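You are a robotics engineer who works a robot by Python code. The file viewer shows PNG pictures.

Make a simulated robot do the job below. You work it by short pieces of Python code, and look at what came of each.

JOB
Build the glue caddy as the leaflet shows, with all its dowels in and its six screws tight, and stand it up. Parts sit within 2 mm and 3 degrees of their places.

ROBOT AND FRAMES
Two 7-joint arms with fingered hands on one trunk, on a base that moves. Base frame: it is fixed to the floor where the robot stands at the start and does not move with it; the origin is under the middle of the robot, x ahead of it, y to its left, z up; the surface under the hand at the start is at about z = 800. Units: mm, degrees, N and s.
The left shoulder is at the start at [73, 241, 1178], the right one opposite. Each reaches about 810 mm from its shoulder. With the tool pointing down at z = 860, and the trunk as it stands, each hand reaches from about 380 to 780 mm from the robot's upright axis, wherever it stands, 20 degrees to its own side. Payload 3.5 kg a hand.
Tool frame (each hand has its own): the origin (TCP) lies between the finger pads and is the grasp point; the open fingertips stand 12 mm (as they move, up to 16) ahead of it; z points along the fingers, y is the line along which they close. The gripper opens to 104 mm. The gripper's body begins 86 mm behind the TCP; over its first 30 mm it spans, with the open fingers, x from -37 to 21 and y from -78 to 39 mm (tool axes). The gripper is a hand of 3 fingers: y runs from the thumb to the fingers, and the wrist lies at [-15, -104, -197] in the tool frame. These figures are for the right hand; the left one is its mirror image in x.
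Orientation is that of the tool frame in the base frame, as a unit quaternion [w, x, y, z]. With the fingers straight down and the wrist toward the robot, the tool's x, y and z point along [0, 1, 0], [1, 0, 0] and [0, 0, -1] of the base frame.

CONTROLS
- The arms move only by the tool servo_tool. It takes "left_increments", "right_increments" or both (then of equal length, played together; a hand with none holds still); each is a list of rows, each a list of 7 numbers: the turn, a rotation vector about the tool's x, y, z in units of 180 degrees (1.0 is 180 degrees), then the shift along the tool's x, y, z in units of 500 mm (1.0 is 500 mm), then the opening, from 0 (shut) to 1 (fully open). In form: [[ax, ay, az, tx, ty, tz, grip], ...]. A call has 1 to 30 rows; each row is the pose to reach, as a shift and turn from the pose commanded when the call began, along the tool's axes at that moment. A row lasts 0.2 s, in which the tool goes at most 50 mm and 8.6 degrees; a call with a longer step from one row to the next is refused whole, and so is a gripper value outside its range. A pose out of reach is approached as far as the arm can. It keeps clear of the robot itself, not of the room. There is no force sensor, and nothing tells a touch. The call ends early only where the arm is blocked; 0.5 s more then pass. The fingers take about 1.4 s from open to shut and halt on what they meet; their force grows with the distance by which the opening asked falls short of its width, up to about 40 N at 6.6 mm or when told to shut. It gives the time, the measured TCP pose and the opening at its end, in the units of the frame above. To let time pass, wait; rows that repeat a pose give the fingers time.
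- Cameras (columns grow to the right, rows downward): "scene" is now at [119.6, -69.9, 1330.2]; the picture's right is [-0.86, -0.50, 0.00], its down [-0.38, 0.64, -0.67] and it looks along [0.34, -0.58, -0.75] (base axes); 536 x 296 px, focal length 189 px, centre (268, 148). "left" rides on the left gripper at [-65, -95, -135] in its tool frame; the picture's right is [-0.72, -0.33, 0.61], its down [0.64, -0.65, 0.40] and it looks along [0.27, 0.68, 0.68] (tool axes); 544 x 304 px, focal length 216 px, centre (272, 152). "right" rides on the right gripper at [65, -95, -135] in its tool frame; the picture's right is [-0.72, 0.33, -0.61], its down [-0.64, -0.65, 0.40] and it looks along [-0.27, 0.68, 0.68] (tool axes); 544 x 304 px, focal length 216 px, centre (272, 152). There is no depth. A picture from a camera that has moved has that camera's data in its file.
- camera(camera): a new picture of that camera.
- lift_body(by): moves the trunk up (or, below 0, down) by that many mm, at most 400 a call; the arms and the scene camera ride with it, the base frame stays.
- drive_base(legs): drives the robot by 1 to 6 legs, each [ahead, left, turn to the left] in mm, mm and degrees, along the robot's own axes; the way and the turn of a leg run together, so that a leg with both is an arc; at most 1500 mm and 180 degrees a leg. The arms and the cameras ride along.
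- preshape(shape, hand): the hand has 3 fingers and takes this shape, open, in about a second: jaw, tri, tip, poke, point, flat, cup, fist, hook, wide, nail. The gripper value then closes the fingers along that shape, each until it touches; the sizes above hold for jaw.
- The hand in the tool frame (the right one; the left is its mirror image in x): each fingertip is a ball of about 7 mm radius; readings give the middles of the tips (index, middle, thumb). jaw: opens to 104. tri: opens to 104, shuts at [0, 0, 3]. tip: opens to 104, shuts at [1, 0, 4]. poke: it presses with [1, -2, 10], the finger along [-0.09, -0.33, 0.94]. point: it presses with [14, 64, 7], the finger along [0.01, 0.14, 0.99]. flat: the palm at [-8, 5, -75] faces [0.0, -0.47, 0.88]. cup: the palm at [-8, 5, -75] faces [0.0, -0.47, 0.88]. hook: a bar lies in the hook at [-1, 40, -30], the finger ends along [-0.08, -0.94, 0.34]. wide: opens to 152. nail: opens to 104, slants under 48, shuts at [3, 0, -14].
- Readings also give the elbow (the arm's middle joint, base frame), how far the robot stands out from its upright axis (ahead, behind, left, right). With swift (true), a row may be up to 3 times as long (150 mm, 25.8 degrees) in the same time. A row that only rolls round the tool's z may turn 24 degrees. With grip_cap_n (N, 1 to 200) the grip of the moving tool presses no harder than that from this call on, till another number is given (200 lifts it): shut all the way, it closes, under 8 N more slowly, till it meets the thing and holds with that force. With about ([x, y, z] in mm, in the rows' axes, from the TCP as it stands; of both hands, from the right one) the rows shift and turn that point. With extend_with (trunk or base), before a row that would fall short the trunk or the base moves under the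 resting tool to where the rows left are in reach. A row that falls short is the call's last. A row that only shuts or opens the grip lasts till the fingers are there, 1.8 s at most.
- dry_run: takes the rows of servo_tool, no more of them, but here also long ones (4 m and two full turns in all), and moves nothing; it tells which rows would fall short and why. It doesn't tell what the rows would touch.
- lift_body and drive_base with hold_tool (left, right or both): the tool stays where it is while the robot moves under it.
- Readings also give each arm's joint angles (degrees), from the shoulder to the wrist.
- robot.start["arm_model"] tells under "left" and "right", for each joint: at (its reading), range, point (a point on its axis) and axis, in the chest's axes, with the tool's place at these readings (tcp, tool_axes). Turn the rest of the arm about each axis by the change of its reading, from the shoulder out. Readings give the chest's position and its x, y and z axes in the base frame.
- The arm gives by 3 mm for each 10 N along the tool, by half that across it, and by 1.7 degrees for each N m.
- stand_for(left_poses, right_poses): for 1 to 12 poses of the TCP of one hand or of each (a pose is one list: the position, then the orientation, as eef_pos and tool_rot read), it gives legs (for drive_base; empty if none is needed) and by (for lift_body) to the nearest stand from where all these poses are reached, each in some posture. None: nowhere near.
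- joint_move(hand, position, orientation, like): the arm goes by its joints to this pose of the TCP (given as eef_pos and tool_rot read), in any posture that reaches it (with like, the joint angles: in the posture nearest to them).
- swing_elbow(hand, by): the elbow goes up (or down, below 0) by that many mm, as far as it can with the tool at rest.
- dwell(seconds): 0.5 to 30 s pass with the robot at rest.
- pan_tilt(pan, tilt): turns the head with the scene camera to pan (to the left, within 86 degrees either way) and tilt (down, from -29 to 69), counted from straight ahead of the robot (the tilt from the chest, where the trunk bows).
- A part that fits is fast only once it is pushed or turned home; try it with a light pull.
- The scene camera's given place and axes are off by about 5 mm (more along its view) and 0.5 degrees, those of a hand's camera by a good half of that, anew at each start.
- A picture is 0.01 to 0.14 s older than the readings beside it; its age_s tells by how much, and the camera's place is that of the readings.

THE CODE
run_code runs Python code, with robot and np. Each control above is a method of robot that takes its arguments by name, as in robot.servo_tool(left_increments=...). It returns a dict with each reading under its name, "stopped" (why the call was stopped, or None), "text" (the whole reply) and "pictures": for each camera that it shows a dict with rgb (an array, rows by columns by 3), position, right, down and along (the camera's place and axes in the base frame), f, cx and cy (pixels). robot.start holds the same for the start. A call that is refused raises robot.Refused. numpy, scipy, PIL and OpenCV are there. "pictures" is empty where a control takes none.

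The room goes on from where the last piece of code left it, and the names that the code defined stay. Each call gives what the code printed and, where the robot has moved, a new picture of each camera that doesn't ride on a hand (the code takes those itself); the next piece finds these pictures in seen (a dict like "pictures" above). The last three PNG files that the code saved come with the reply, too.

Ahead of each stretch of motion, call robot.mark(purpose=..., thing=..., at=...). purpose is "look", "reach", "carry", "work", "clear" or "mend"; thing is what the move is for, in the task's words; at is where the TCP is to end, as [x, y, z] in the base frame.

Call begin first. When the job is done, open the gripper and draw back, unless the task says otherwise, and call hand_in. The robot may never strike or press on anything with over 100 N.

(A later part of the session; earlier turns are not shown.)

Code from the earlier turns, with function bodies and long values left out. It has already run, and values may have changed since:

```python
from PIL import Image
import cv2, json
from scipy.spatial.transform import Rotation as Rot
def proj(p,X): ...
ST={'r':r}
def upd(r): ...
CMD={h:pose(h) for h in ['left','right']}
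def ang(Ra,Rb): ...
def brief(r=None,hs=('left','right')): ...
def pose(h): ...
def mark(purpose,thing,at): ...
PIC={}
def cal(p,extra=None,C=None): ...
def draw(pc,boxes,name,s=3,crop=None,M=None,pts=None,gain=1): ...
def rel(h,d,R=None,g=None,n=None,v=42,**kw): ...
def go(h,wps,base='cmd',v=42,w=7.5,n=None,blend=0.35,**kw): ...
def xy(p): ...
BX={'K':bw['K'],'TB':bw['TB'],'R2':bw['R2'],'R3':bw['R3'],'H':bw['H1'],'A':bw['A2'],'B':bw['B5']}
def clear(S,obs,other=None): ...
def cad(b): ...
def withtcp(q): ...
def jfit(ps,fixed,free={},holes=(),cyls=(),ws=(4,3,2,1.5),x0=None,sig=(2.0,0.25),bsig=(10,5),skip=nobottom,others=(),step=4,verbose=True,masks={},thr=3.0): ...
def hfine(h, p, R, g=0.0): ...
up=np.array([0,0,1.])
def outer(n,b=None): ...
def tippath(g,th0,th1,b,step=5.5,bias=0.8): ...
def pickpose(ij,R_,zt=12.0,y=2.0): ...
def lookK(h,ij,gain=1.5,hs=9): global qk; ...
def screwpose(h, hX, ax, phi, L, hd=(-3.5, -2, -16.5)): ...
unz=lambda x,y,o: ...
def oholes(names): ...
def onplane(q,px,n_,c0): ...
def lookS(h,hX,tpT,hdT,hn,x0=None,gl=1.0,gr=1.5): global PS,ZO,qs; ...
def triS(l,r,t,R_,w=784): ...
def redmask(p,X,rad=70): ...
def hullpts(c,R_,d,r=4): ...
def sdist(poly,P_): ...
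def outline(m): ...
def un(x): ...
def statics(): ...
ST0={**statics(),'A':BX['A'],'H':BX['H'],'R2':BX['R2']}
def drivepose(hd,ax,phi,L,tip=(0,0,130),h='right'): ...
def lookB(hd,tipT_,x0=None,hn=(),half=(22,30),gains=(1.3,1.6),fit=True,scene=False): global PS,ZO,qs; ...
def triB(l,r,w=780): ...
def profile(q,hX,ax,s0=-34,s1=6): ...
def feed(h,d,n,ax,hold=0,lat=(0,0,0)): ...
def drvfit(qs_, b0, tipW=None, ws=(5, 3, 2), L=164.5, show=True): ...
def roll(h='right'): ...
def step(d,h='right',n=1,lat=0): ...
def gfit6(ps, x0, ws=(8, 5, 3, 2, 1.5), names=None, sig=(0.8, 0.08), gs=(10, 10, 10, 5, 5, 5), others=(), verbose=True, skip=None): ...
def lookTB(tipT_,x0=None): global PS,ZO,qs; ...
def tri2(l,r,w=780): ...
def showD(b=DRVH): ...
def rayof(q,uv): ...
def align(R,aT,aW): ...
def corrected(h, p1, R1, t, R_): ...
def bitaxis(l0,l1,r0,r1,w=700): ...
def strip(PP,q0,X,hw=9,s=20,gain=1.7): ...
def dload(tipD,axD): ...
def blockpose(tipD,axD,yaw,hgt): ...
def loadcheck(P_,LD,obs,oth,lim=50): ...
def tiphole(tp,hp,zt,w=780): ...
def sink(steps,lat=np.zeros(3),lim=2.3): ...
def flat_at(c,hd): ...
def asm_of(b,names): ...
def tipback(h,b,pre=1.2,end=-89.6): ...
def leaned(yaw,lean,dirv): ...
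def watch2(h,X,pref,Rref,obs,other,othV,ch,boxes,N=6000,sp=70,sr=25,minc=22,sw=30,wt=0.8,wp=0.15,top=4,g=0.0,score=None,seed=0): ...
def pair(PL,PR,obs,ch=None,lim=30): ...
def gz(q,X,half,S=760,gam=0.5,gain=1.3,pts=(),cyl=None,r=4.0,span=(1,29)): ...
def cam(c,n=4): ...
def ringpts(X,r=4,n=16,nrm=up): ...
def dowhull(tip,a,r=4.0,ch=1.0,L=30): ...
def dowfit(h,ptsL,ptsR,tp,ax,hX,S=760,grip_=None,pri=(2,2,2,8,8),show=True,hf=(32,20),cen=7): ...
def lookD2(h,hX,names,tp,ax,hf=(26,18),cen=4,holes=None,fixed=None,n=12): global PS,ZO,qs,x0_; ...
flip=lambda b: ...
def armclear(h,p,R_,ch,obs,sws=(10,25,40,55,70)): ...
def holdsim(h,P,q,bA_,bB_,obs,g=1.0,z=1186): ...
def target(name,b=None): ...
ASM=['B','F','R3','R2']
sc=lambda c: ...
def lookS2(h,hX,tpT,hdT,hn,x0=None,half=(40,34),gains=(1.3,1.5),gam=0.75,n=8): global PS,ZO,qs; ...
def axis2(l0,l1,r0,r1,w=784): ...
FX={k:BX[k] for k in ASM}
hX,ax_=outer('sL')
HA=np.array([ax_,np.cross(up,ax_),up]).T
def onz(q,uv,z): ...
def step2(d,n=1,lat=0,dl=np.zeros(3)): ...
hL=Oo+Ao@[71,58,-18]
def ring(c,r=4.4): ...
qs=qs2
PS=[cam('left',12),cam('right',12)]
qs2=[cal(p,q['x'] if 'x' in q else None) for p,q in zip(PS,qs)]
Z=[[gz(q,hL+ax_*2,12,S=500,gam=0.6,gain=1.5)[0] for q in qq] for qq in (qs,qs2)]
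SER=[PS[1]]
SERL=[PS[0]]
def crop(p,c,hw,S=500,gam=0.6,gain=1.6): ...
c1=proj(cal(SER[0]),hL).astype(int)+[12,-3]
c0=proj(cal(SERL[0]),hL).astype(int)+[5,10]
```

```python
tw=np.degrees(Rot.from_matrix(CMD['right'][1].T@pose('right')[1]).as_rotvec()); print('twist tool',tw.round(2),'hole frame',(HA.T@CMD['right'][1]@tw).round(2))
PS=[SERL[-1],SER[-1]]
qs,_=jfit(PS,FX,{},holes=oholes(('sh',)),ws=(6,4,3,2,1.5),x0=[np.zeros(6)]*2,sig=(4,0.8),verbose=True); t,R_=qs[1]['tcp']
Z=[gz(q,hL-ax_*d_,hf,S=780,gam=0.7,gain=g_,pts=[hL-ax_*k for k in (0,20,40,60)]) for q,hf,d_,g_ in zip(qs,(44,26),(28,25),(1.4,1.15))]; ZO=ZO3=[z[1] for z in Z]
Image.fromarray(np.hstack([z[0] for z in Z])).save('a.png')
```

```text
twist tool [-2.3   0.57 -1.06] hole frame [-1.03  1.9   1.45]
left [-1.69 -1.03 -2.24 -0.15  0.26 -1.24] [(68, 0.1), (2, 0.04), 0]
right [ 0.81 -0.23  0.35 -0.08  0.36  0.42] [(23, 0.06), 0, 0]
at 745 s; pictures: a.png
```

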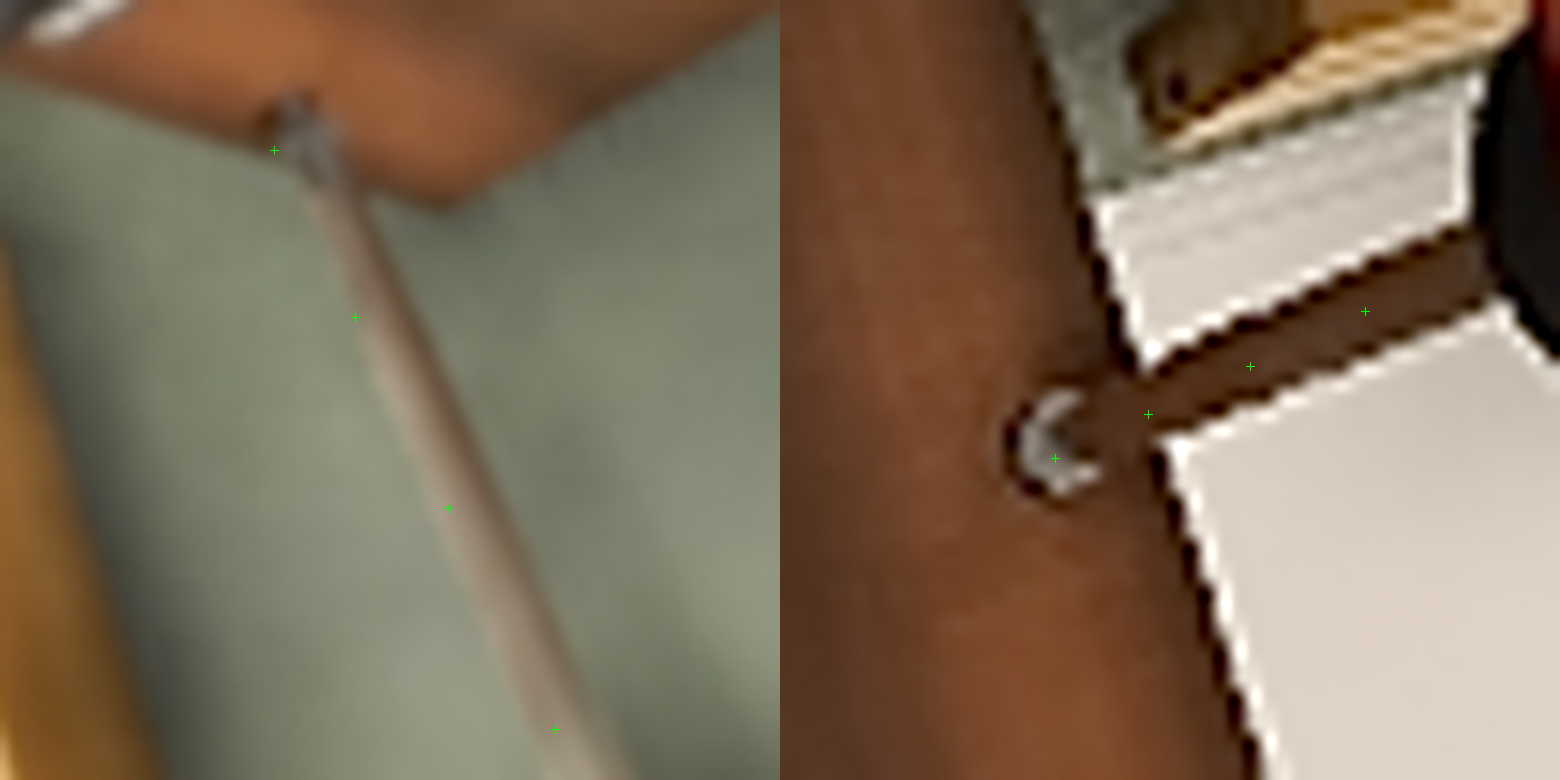

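```python
mark('mend','screw',CMD['right'][0]-ax_*30)
a,d=step2(-30,n=2,lat=HA@np.array([0,3.0,-4.0]),dl=[4,0,0])
print(ST['r']['right_fingertips'])
PS=[cam('left',12),cam('right',12)]
qs,_=jfit(PS,FX,{},holes=oholes(('sh',)),ws=(6,4,3,2,1.5),x0=[np.zeros(6)]*2,sig=(4,0.8),verbose=True); t,R_=qs[1]['tcp']
Z=[gz(q,hL-ax_*d_,hf,S=780,gam=0.7,gain=g_) for q,hf,d_,g_ in zip(qs,(20,16),(6,6),(1.6,1.3))]; ZO=ZO3=[z[1] for z in Z]
Image.fromarray(np.hstack([z[0] for z in Z])).save('a.png')
Image.fromarray(np.vstack([draw(q,FX,None,2,gain=1.3) for q in qs])).save('b.png')
```

```text
t 747.0 adv [17.9 -0.3  2. ] defl [-0.3 -1.6  0.8] roll -26 left defl [ -4.3   0.2 -22.3] at [ 556.2 -313.9  928.5]
[[8.8, 16.1, 3.2], [-8.4, 27.5, 5.2], [-20.4, -23.9, -1.4]]
left [-0.02  1.17 -2.16  0.17 -0.01 -1.18] [(63, 0.06), (2, 0.02), 0]
right [ 3.31 -2.19 -4.01  0.14  0.31  0.2 ] [(37, 0.08), 0, 0]
at 747 s; pictures: scene, a.png, b.png
```

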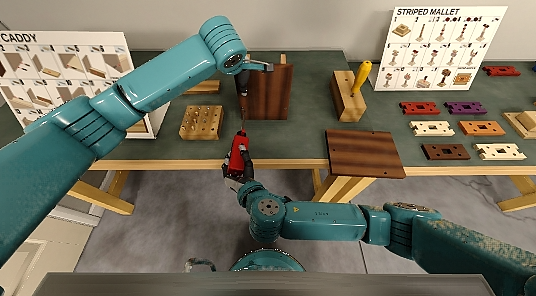

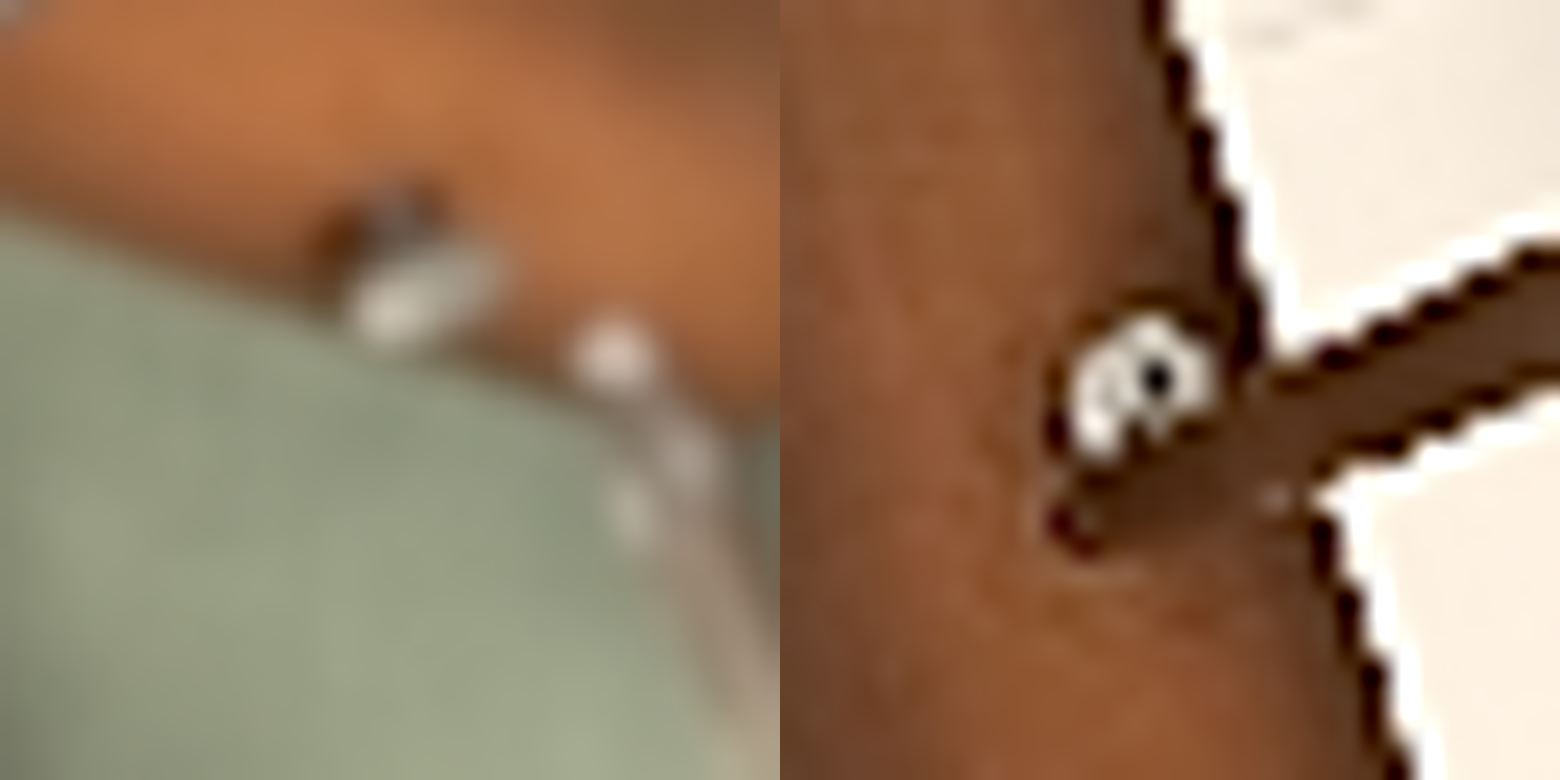

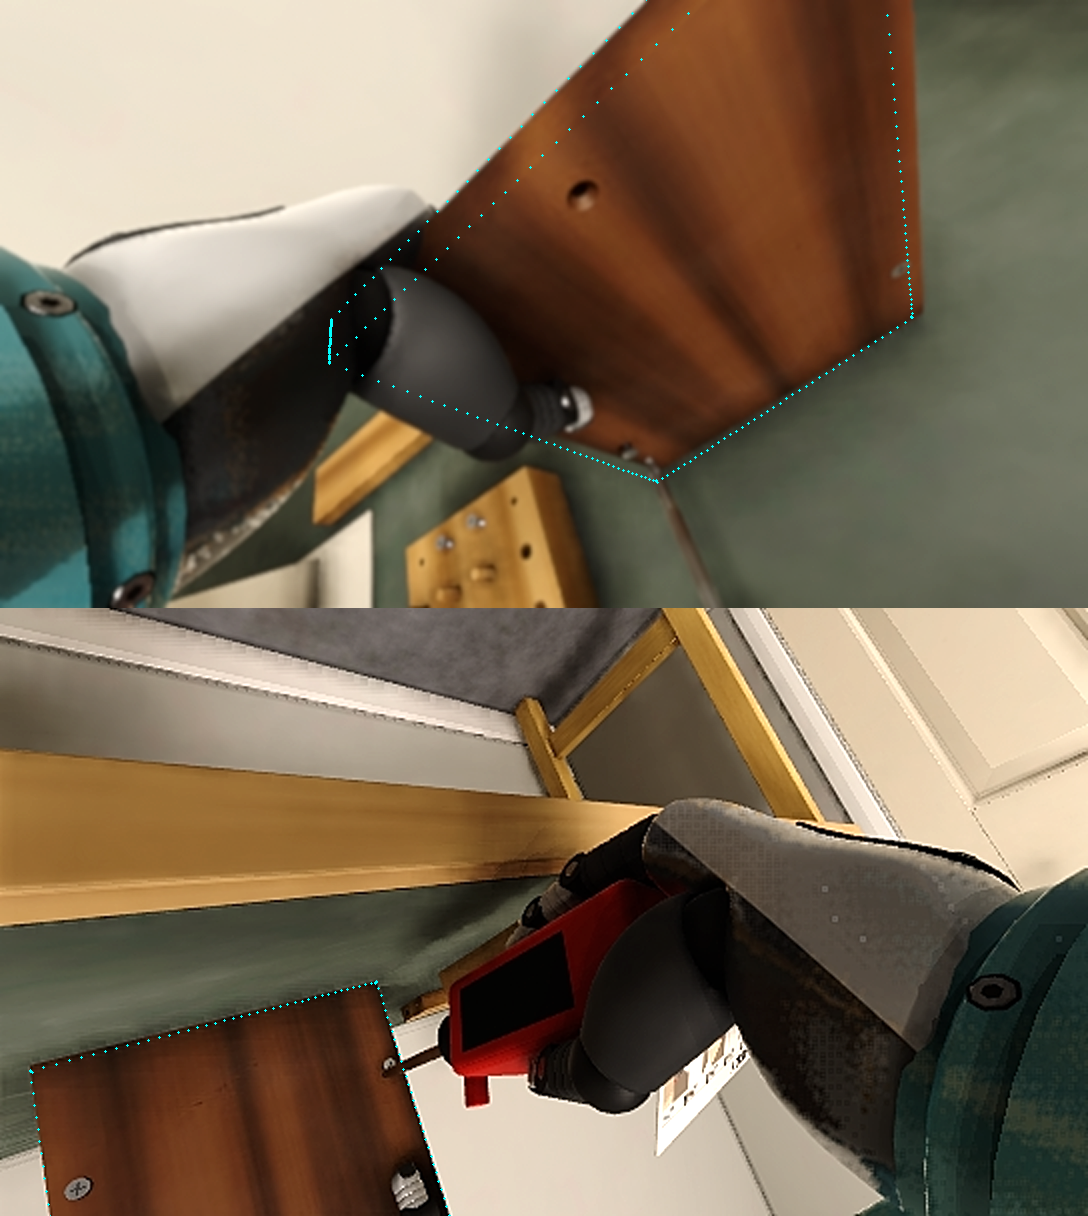

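```python
print(list(PIC.keys()))
import os; print(sorted(os.listdir('.'))[:80])
G={k:v for k,v in globals().items() if isinstance(v,dict) and 'rgb' in v}; print({k:(v.get('name'),v.get('t')) for k,v in G.items()})
```

```text
['r1', 'r2', 's4', 'l4', 'S0', 'S1', 'S2', 'S3', 'R0', 'R3', 'L0', 'L3', 'r3', 'r4', 's5', 'r5', 'r6', 's6', 'r7', 's7', 'r8', 's8', 'r9', 's9', 'r10', 's10', 'r11', 's11', 's12', 's13', 'l13', 'r13', 'l14', 's14', 'l15', 's15', 's16', 's17', 'l17', 'r18', 's18', 'r19', 's19', 's20', 'r20', 's21', 'r21', 's22', 'r22', 'r23', 's23', 'r24', 'r25', 'r26', 'r27', 'l27', 'r28', 'l28', 'r29', 'r30', 'r31', 'l31', 's31', 'l32', 'r33', 'l33', 'l34', 'r34', 'r35', 'l35', 'l36', 'r36', 'r37', 'r38', 'r39', 'r40', 'l40', 'r41', 's41', 'l42', 's42', 'l43', 'l44', 'l45', 'r46', 'l46', 'r47', 's47', 'r48', 's48', 'r49', 'r50', 'r51', 'l52', 'r52', 'l53', 's53', 'l54', 'r54', 'l55', 'r55', 's55', 'l56', 's56', 'l57', 'r57', 'r58', 'r59', 'r60', 'l60', 'l61', 'r61', 's61']
['.link', '.mark', '.new', '.shown', 'a.png', 'b.png', 'c.png', 'l0.png', 'l1.png', 'l2.png', 'left.png', 'lib.py', 'now.json', 'pics', 'printed.txt', 'right.png', 'scene.png']
{'S1': (None, None), 'q': ('left', 695.1), 'S3': (None, None), 'R3': (None, None), 'L3': (None, None), 'p2': ('right', 134.0), 'pl_': ('left', 234.2), 'pr_': ('right', 234.2), 'PLF': ('left', 155.1), 'l': ('left', 280.8), 'rc': ('right', 187.8), 'pr2': ('right', 148.9), 'pl2': ('left', 155.1), 'lc': ('left', 280.8), 'lf': ('left', 164.9), 'p38': ('right', 175.8), 'p40': ('right', 183.1), 'p13': ('scene', 54.6), 'qL': ('left', 689.3), 'qk': ('left', 664.9), 'qs_': ('scene', 714.9), 'qsn': ('scene', 395.5), 'PS3': ('scene', 545.1), 'qr_': ('right', 714.9)}
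at 747 s; pictures: none, as the robot has not moved
```

```python
c=np.array([540,60,940.])
res=[]
for k,p in PIC.items():
    try:
        d=c-p['position']; z=d@p['along']
        uv=proj(p,c); H_,W_=p['rgb'].shape[:2]
        if z>0 and 0<uv[0]<W_ and 0<uv[1]<H_: res.append((round(z),k,uv.round(0).tolist()))
    except Exception as e: pass
print(sorted(res)[:14]); print(ST0['leaflet'])
ks=[k for _,k,_ in sorted(res)[:4]]
Image.fromarray(np.vstack([np.hstack([cv2.resize(PIC[k]['rgb'],(816,456),interpolation=cv2.INTER_CUBIC) for k in ks[i:i+2]]) for i in (0,2)])).save('a.png')
```

```text
[(155, 'l32', [90.0, 282.0]), (288, 'l27', [312.0, 271.0]), (288, 'l28', [312.0, 271.0]), (288, 'l31', [312.0, 271.0]), (292, 's12', [124.0, 123.0]), (307, 'L0', [403.0, 156.0]), (345, 'r41', [29.0, 49.0]), (377, 's13', [36.0, 133.0]), (377, 's15', [36.0, 133.0]), (379, 's14', [37.0, 133.0]), (422, 'r20', [349.0, 299.0]), (424, 'r51', [20.0, 214.0]), (436, 'L3', [235.0, 203.0]), (436, 'l4', [235.0, 203.0])]
(array([543.  , 202.28, 934.58]), array([[-0.02,  0.48, -0.88],
       [-1.  , -0.01,  0.02],
       [ 0.  ,  0.88,  0.48]]), (432, 306, 8))
at 747 s; pictures: a.png
```

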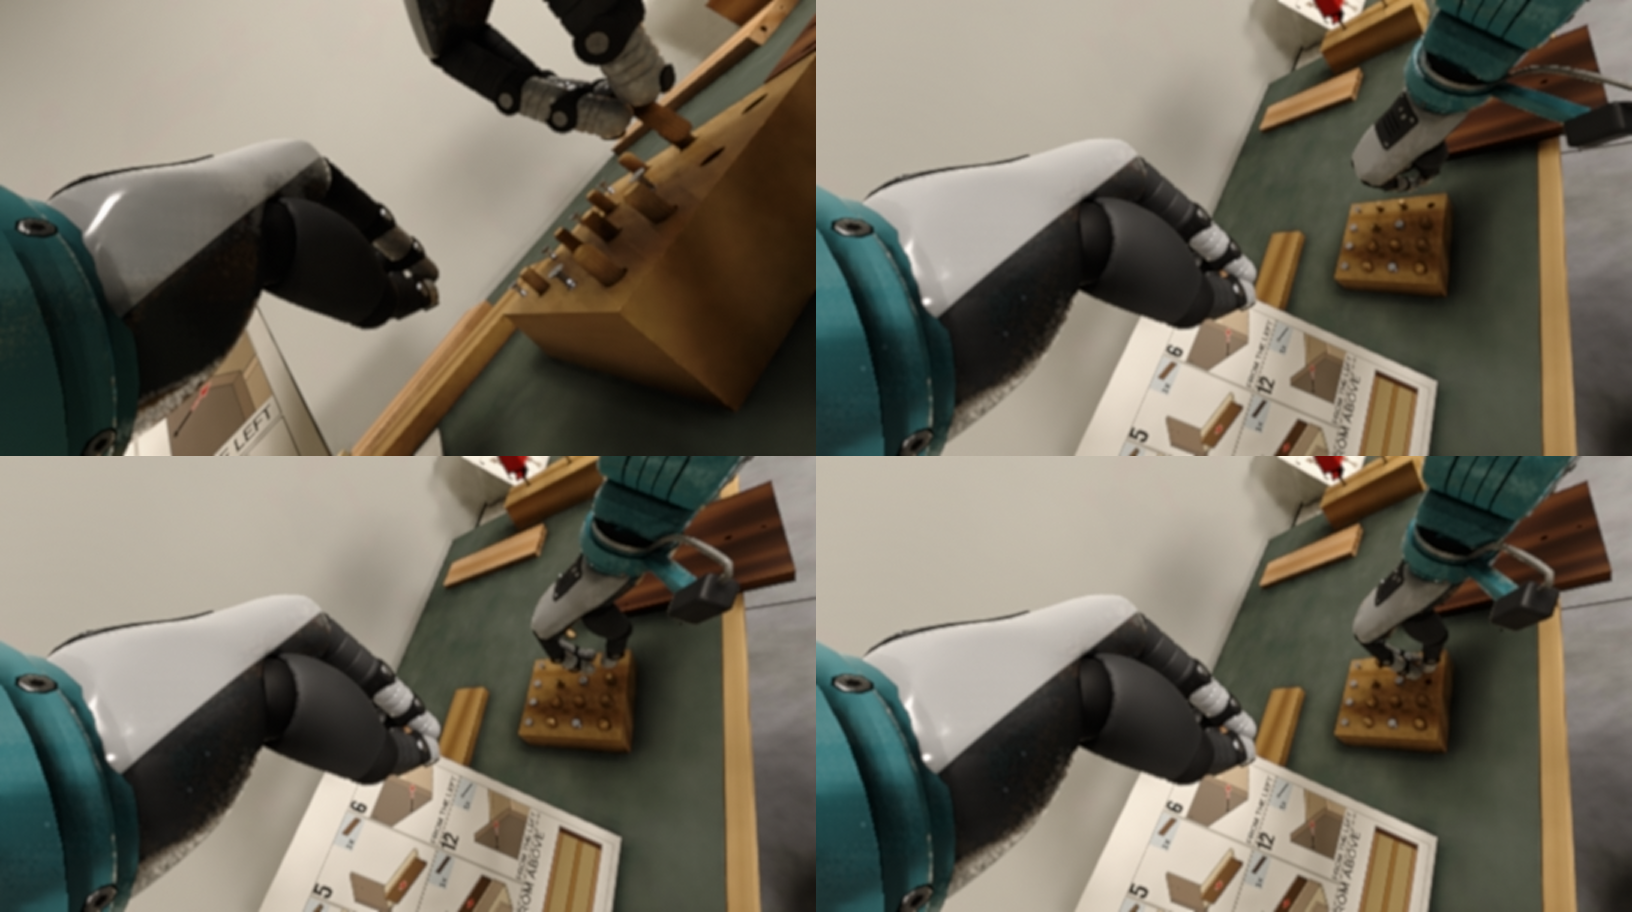

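```python
c,Rl_,d=ST0['leaflet']
def rect(p,s=3.4):
    xs_=np.arange(-216,216,1/s); ys_=np.arange(153,-153,-1/s); X_,Y_=np.meshgrid(xs_,ys_)
    Pw=c+X_[...,None]*Rl_[:,0]+Y_[...,None]*Rl_[:,1]; D=Pw-p['position']; z=D@p['along']
    u=(D@p['right'])/z*p['f']+p['cx']-.5; v=(D@p['down'])/z*p['f']+p['cy']-.5
    return cv2.remap(p['rgb'],u.astype(np.float32),v.astype(np.float32),cv2.INTER_CUBIC)
sc=[]
for k,p in PIC.items():
    try:
        cs=[c+a*216*Rl_[:,0]+b*153*Rl_[:,1] for a,b in((-1,-1),(1,-1),(1,1),(-1,1))]
        if min((x-p['position'])@p['along'] for x in cs)<=0: continue
        uv=np.array([proj(p,x) for x in cs]); H_,W_=p['rgb'].shape[:2]
        m=np.zeros((H_,W_),np.uint8); cv2.fillPoly(m,[uv.astype(np.int32)],1); sc.append((int(m.sum()),k))
    except Exception as e: pass
sc.sort(reverse=True); print(sc[:10])
Image.fromarray(rect(PIC[sc[0][1]])).save('a.png'); Image.fromarray(rect(PIC[sc[1][1]])).save('b.png')
```

```text
[(40536, 'L0'), (32589, 's12'), (24722, 'S0'), (23062, 'l32'), (21783, 's42'), (21398, 'l4'), (21334, 'L3'), (20299, 's11'), (20299, 's10'), (20265, 's9')]
at 747 s; pictures: a.png, b.png
```

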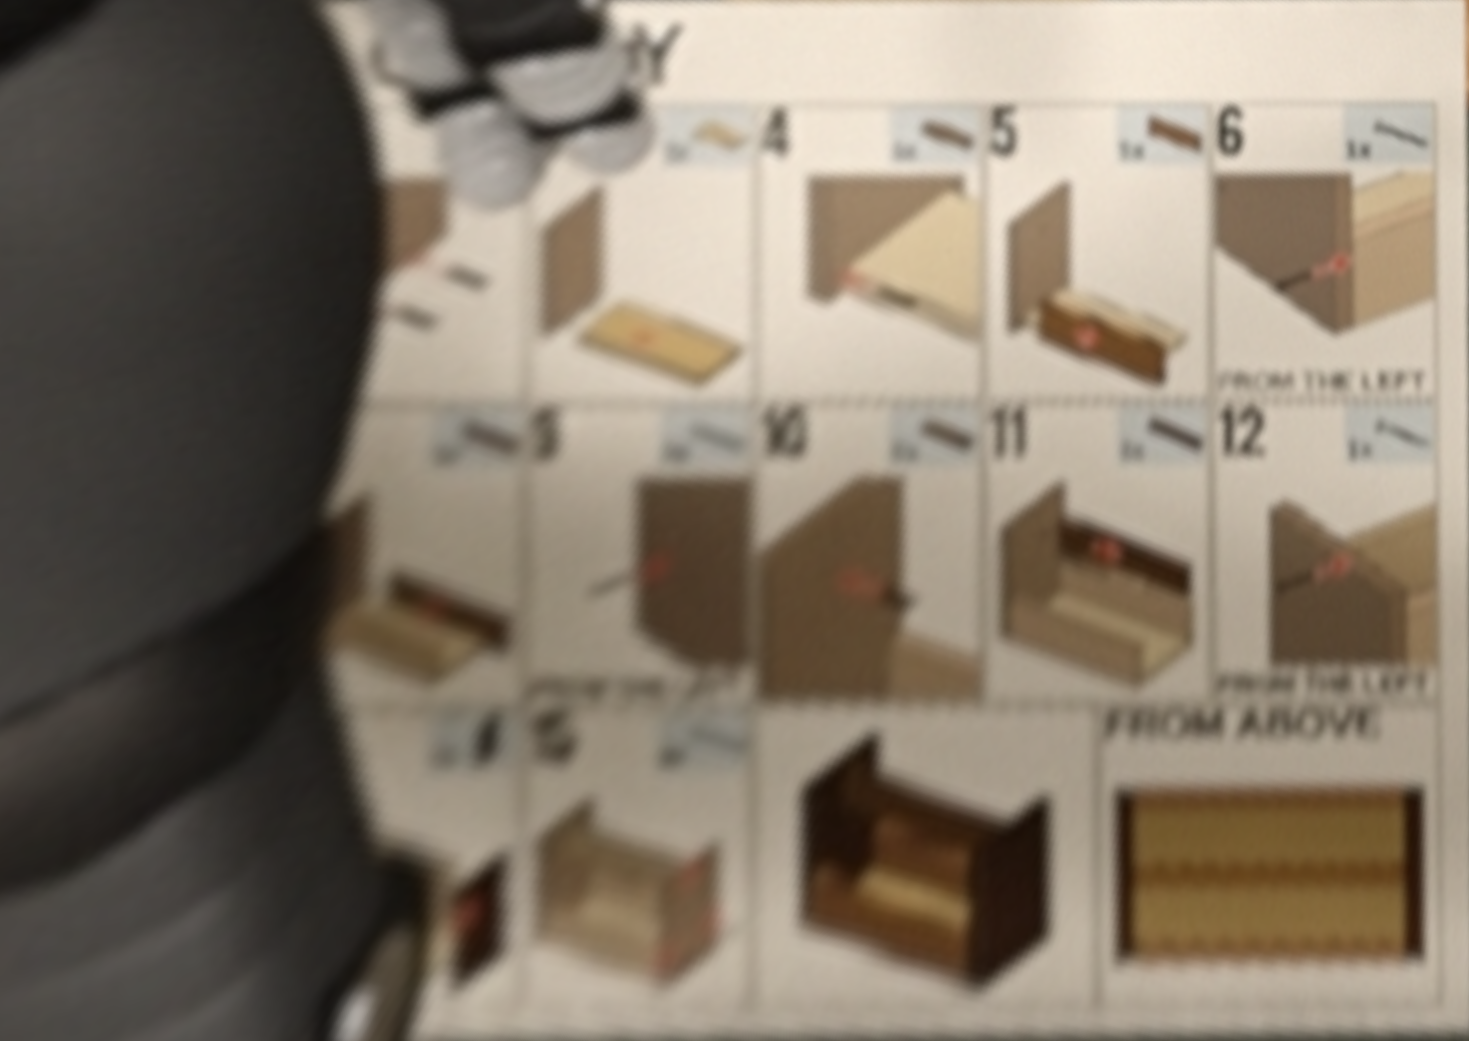

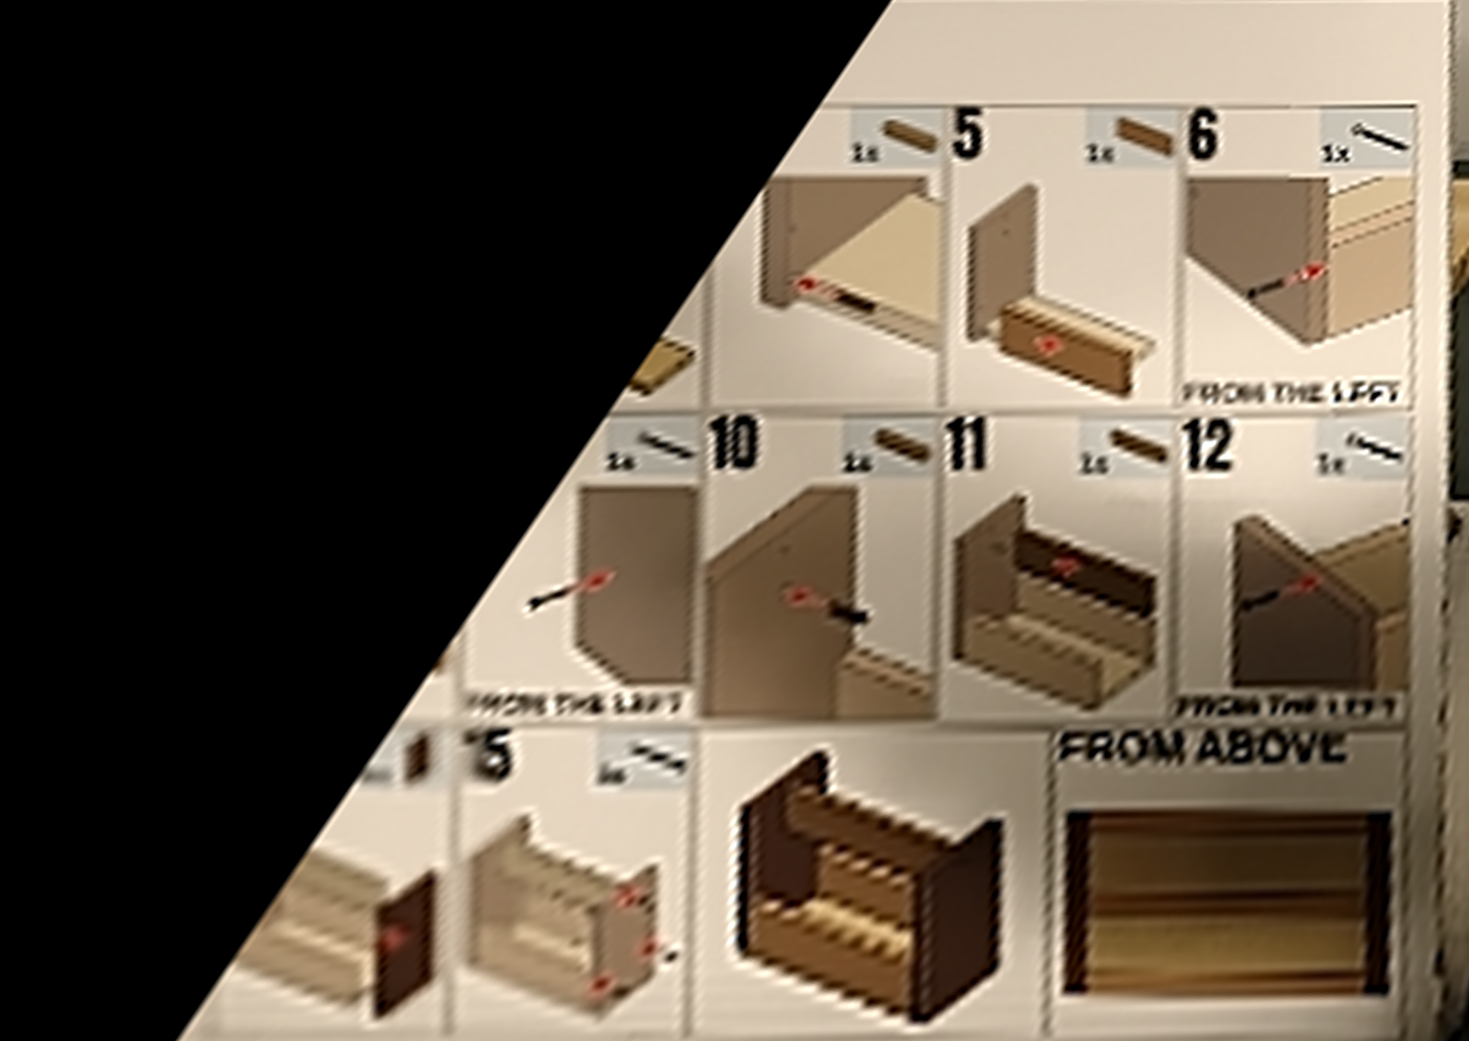

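```python
XL=np.array([-1.65,-0.8,1.44,-0.04,-0.1,-0.13]); XR=np.array([0,0,0,0,0,0.])
for k in ASM: BX[k]=FX[k]
xx=gfit6(PS,[XL,XR],ws=(8,5,3,2,1.5)); print(xx)
FX={k:BX[k] for k in ASM}; hX,ax_=outer('sL'); Oo,Ao=cad(BX['B']); HA=np.array([Ao[:,2],Ao[:,0],Ao[:,1]]).T; print(hX,ax_,HA)
qs=[dict(withtcp(cal(p,x)),x=x) for p,x in zip(PS,xx)]; t,R_=qs[1]['tcp']
Z=[gz(q,hX-ax_*d_,hf,S=780,gam=0.7,gain=g_,pts=ring(hX)) for q,hf,d_,g_ in zip(qs,(34,26),(22,20),(1.6,1.3))]; ZO=ZO3=[z[1] for z in Z]
Image.fromarray(np.hstack([z[0] for z in Z])).save('a.png')
Image.fromarray(np.vstack([draw(q,FX,None,2,gain=1.3) for q in qs])).save('b.png')
```

```text
assembly moved [ 3.12 -0.9  -0.24 -0.03 -0.66 -2.69]
[array([-1.59, -1.01,  1.59, -0.03, -0.1 , -0.13]), array([ 0.25, -0.07, -0.07, -0.  ,  0.01, -0.  ])]
[ 549.18 -300.96  857.81] [ 1.   -0.    0.01] [[ 1.    0.   -0.01]
 [-0.    1.    0.  ]
 [ 0.01 -0.    1.  ]]
at 747 s; pictures: a.png, b.png
```

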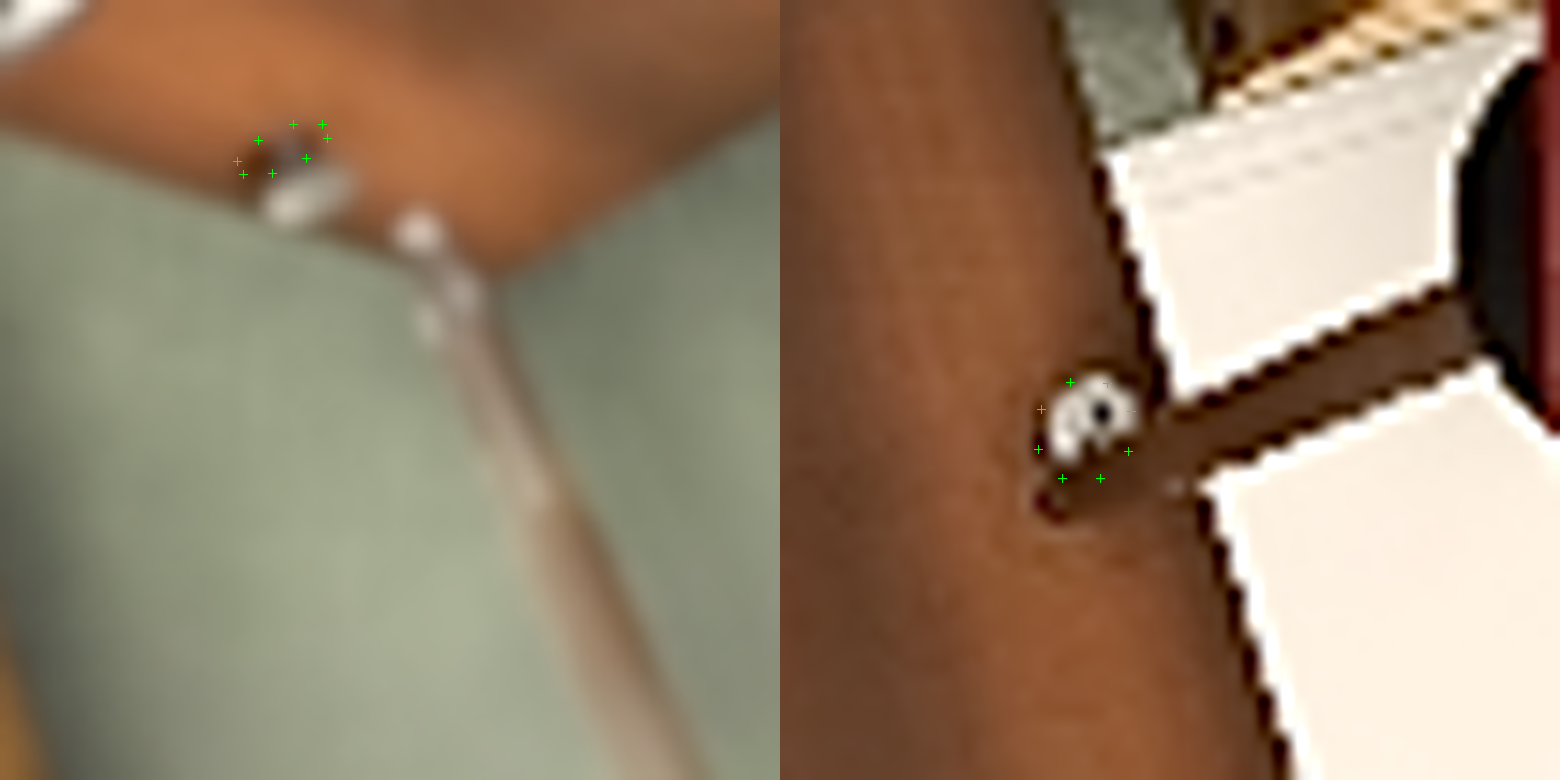

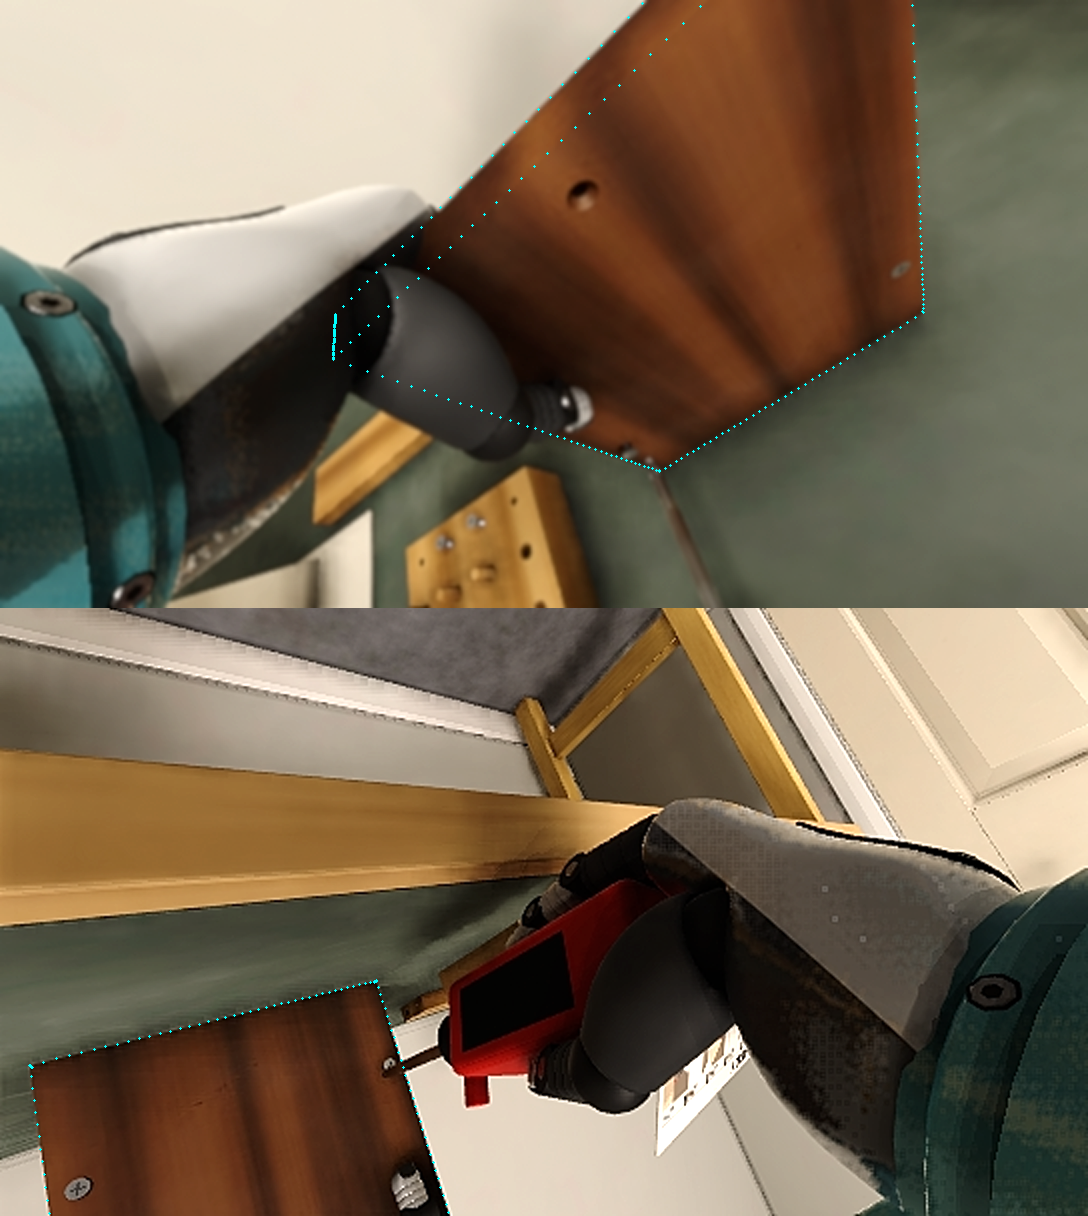

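```python
Hd=triB((311,196),(1095,420)); Tp=triB((410,212),(1046,506))
axD=bitaxis((455,320),(648,775),(1210,447),(1465,330),w=780); tipD=R_.T@(Tp-t); print(tipD)
```

```text
rel hole [-4.67 -0.64 -0.35] tool [ -4.6   0.6 161.7] [array([ 0.1, -0.1]), array([ 0.1, -0. ])]
rel hole [-12.3   -9.91   4.88] tool [ -3.1  -9.8 153.9] [array([ 0.1, -0.1]), array([ 0.1, -0. ])]
tool [ 0.04 -0.08  1.  ] hole [ 1.   -0.07  0.02]
[ -3.07  -9.78 153.95]
at 747 s; pictures: none, as the robot has not moved
```

```python
def corr2(h,p1,R1,t,R_):
    pc,Rc=CMD[h]; return pc+(p1-t), (R1@R_.T)@Rc
R1=align(R_,axD,ax_); p1=Hd-ax_*3.0-R1@tipD
pc,Rc=corr2('right',p1,R1,t,R_); print(pc-CMD['right'][0],ang(Rc,CMD['right'][1]),pc)
print({k:round(v) for k,v in clear(hfine('right',pc+ax_*12-up*4,Rc,0.35),{'table':ST0['table']}).items()})
mark('mend','screw',pc)
go('right',[(pc,Rc,0.0)],n=4)
t,R_=lookB(Hd,tipD,hn=('sh',),half=(20,16),gains=(1.7,1.3))
```

```text
[ 4.64 -0.96 -2.09] 3.973055958560744 [ 385.02 -309.02  850.46]
{'table': 7}
right p [ 385.35 -307.22  850.4 ] z [ 1.    0.09 -0.01] y [-0.07  0.79 -0.61] open 24.9 cmd-meas [-0.33 -1.8   0.06] 0.21 q [39.9, 15.5, -87.2, 109.3, -28.1, -59.0, -51.8]
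t 748.2 stopped None
left [-1.23 -1.89  2.4   0.01 -0.05 -0.02] [(78, 0.07), (2, 0.03), 0]
right [-0.68  0.21 -0.33 -0.01 -0.05 -0.02] [(27, 0.05), 0, 0]
no slip: bit-head [-4.85  1.46  0.  ] cmd-meas [-0.33 -1.8   0.07]
at 748 s; pictures: scene, a.png
```

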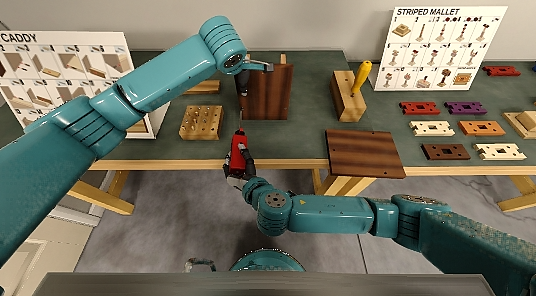

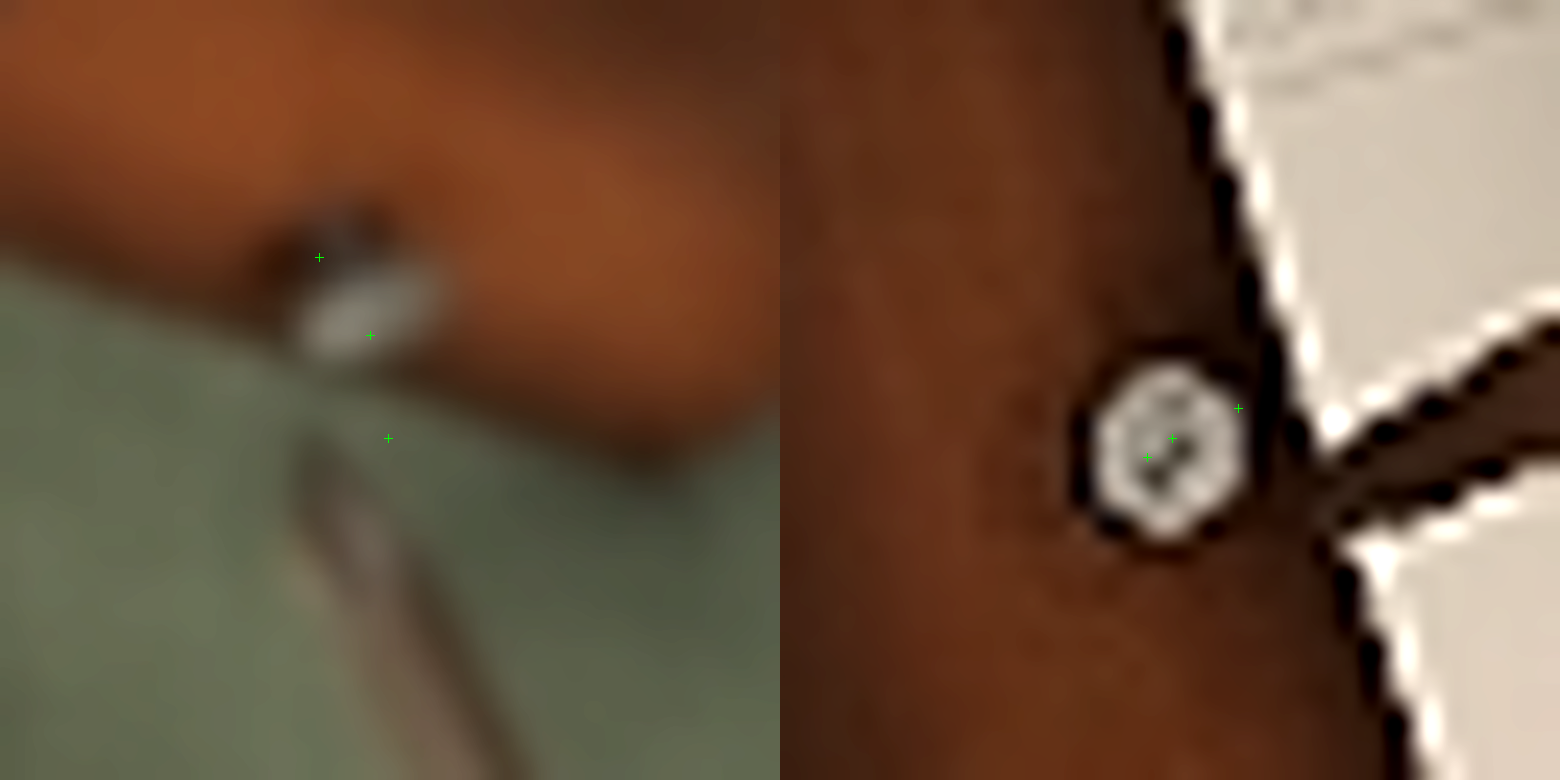

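```python
print(ST['r']['right_fingertips'],roll())
PS=[cam('left',8),cam('right',8)]; qs=[dict(withtcp(cal(p,q['x'])),x=q['x']) for p,q in zip(PS,qs)]; t,R_=qs[1]['tcp']
Z=[gz(q,hX-ax_*d_,hf,S=780,gam=0.6,gain=g_) for q,hf,d_,g_ in zip(qs,(34,26),(22,24),(1.6,1.5))]; ZO=ZO3=[z[1] for z in Z]
Image.fromarray(np.hstack([z[0] for z in Z])).save('a.png')
```

```text
[[9.0, 15.2, 2.8], [-8.4, 27.5, 5.2], [-24.0, -23.3, -2.4]] -31.182249544633827
at 748 s; pictures: a.png
```

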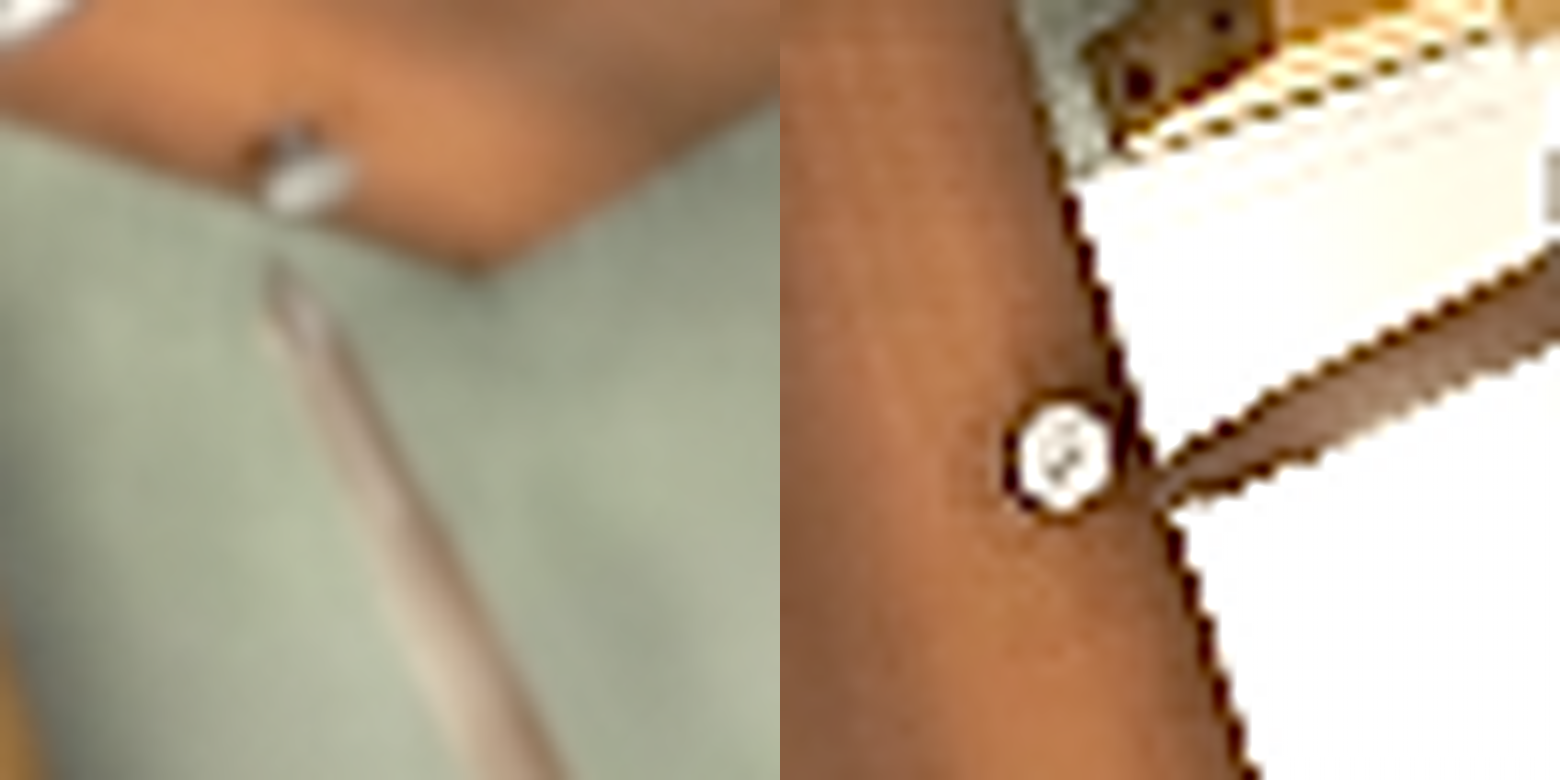

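```python
Hd=triB((310,184),(1063,460)); Tp=triB((273,257),(1140,502))
axD=bitaxis((315,355),(522,775),(1260,450),(1555,300),w=780); tipD=R_.T@(Tp-t); print(tipD)
d=Hd-ax_*1.8-Tp; print(HA.T@d)
rel('right',d,n=2)
t,R_=lookB(Hd,tipD,hn=('sh',),half=(20,16),gains=(1.7,1.5),fit=False); print(ST['r']['right_fingertips'],roll())
```

```text
rel hole [-4.14 -1.2   0.33] tool [ -2.2 -12.2 159.1] [array([-0.2,  0.2]), array([-0.2,  0.1])]
rel hole [-9.8   1.84  6.14] tool [ -8.8 -12.9 153.6] [array([ 0.2, -0.2]), array([ 0.2, -0. ])]
tool [-0.01 -0.07  1.  ] hole [1.   0.03 0.03]
[ -8.83 -12.93 153.61]
[ 3.86 -3.04 -5.81]
right p [ 389.1  -310.14  844.8 ] z [ 1.    0.09 -0.01] y [-0.07  0.79 -0.61] open 24.9 cmd-meas [-0.15 -1.93 -0.1 ] 0.07 q [39.8, 16.0, -87.0, 108.3, -28.5, -57.7, -51.2]
t 749.1 stopped None
no slip: bit-head [-1.22  0.4   0.5 ] cmd-meas [-0.14 -1.93 -0.1 ]
[[9.0, 15.2, 2.8], [-8.4, 27.5, 5.2], [-25.5, -22.4, -2.1]] -33.78813969000055
at 749 s; pictures: scene, a.png
```

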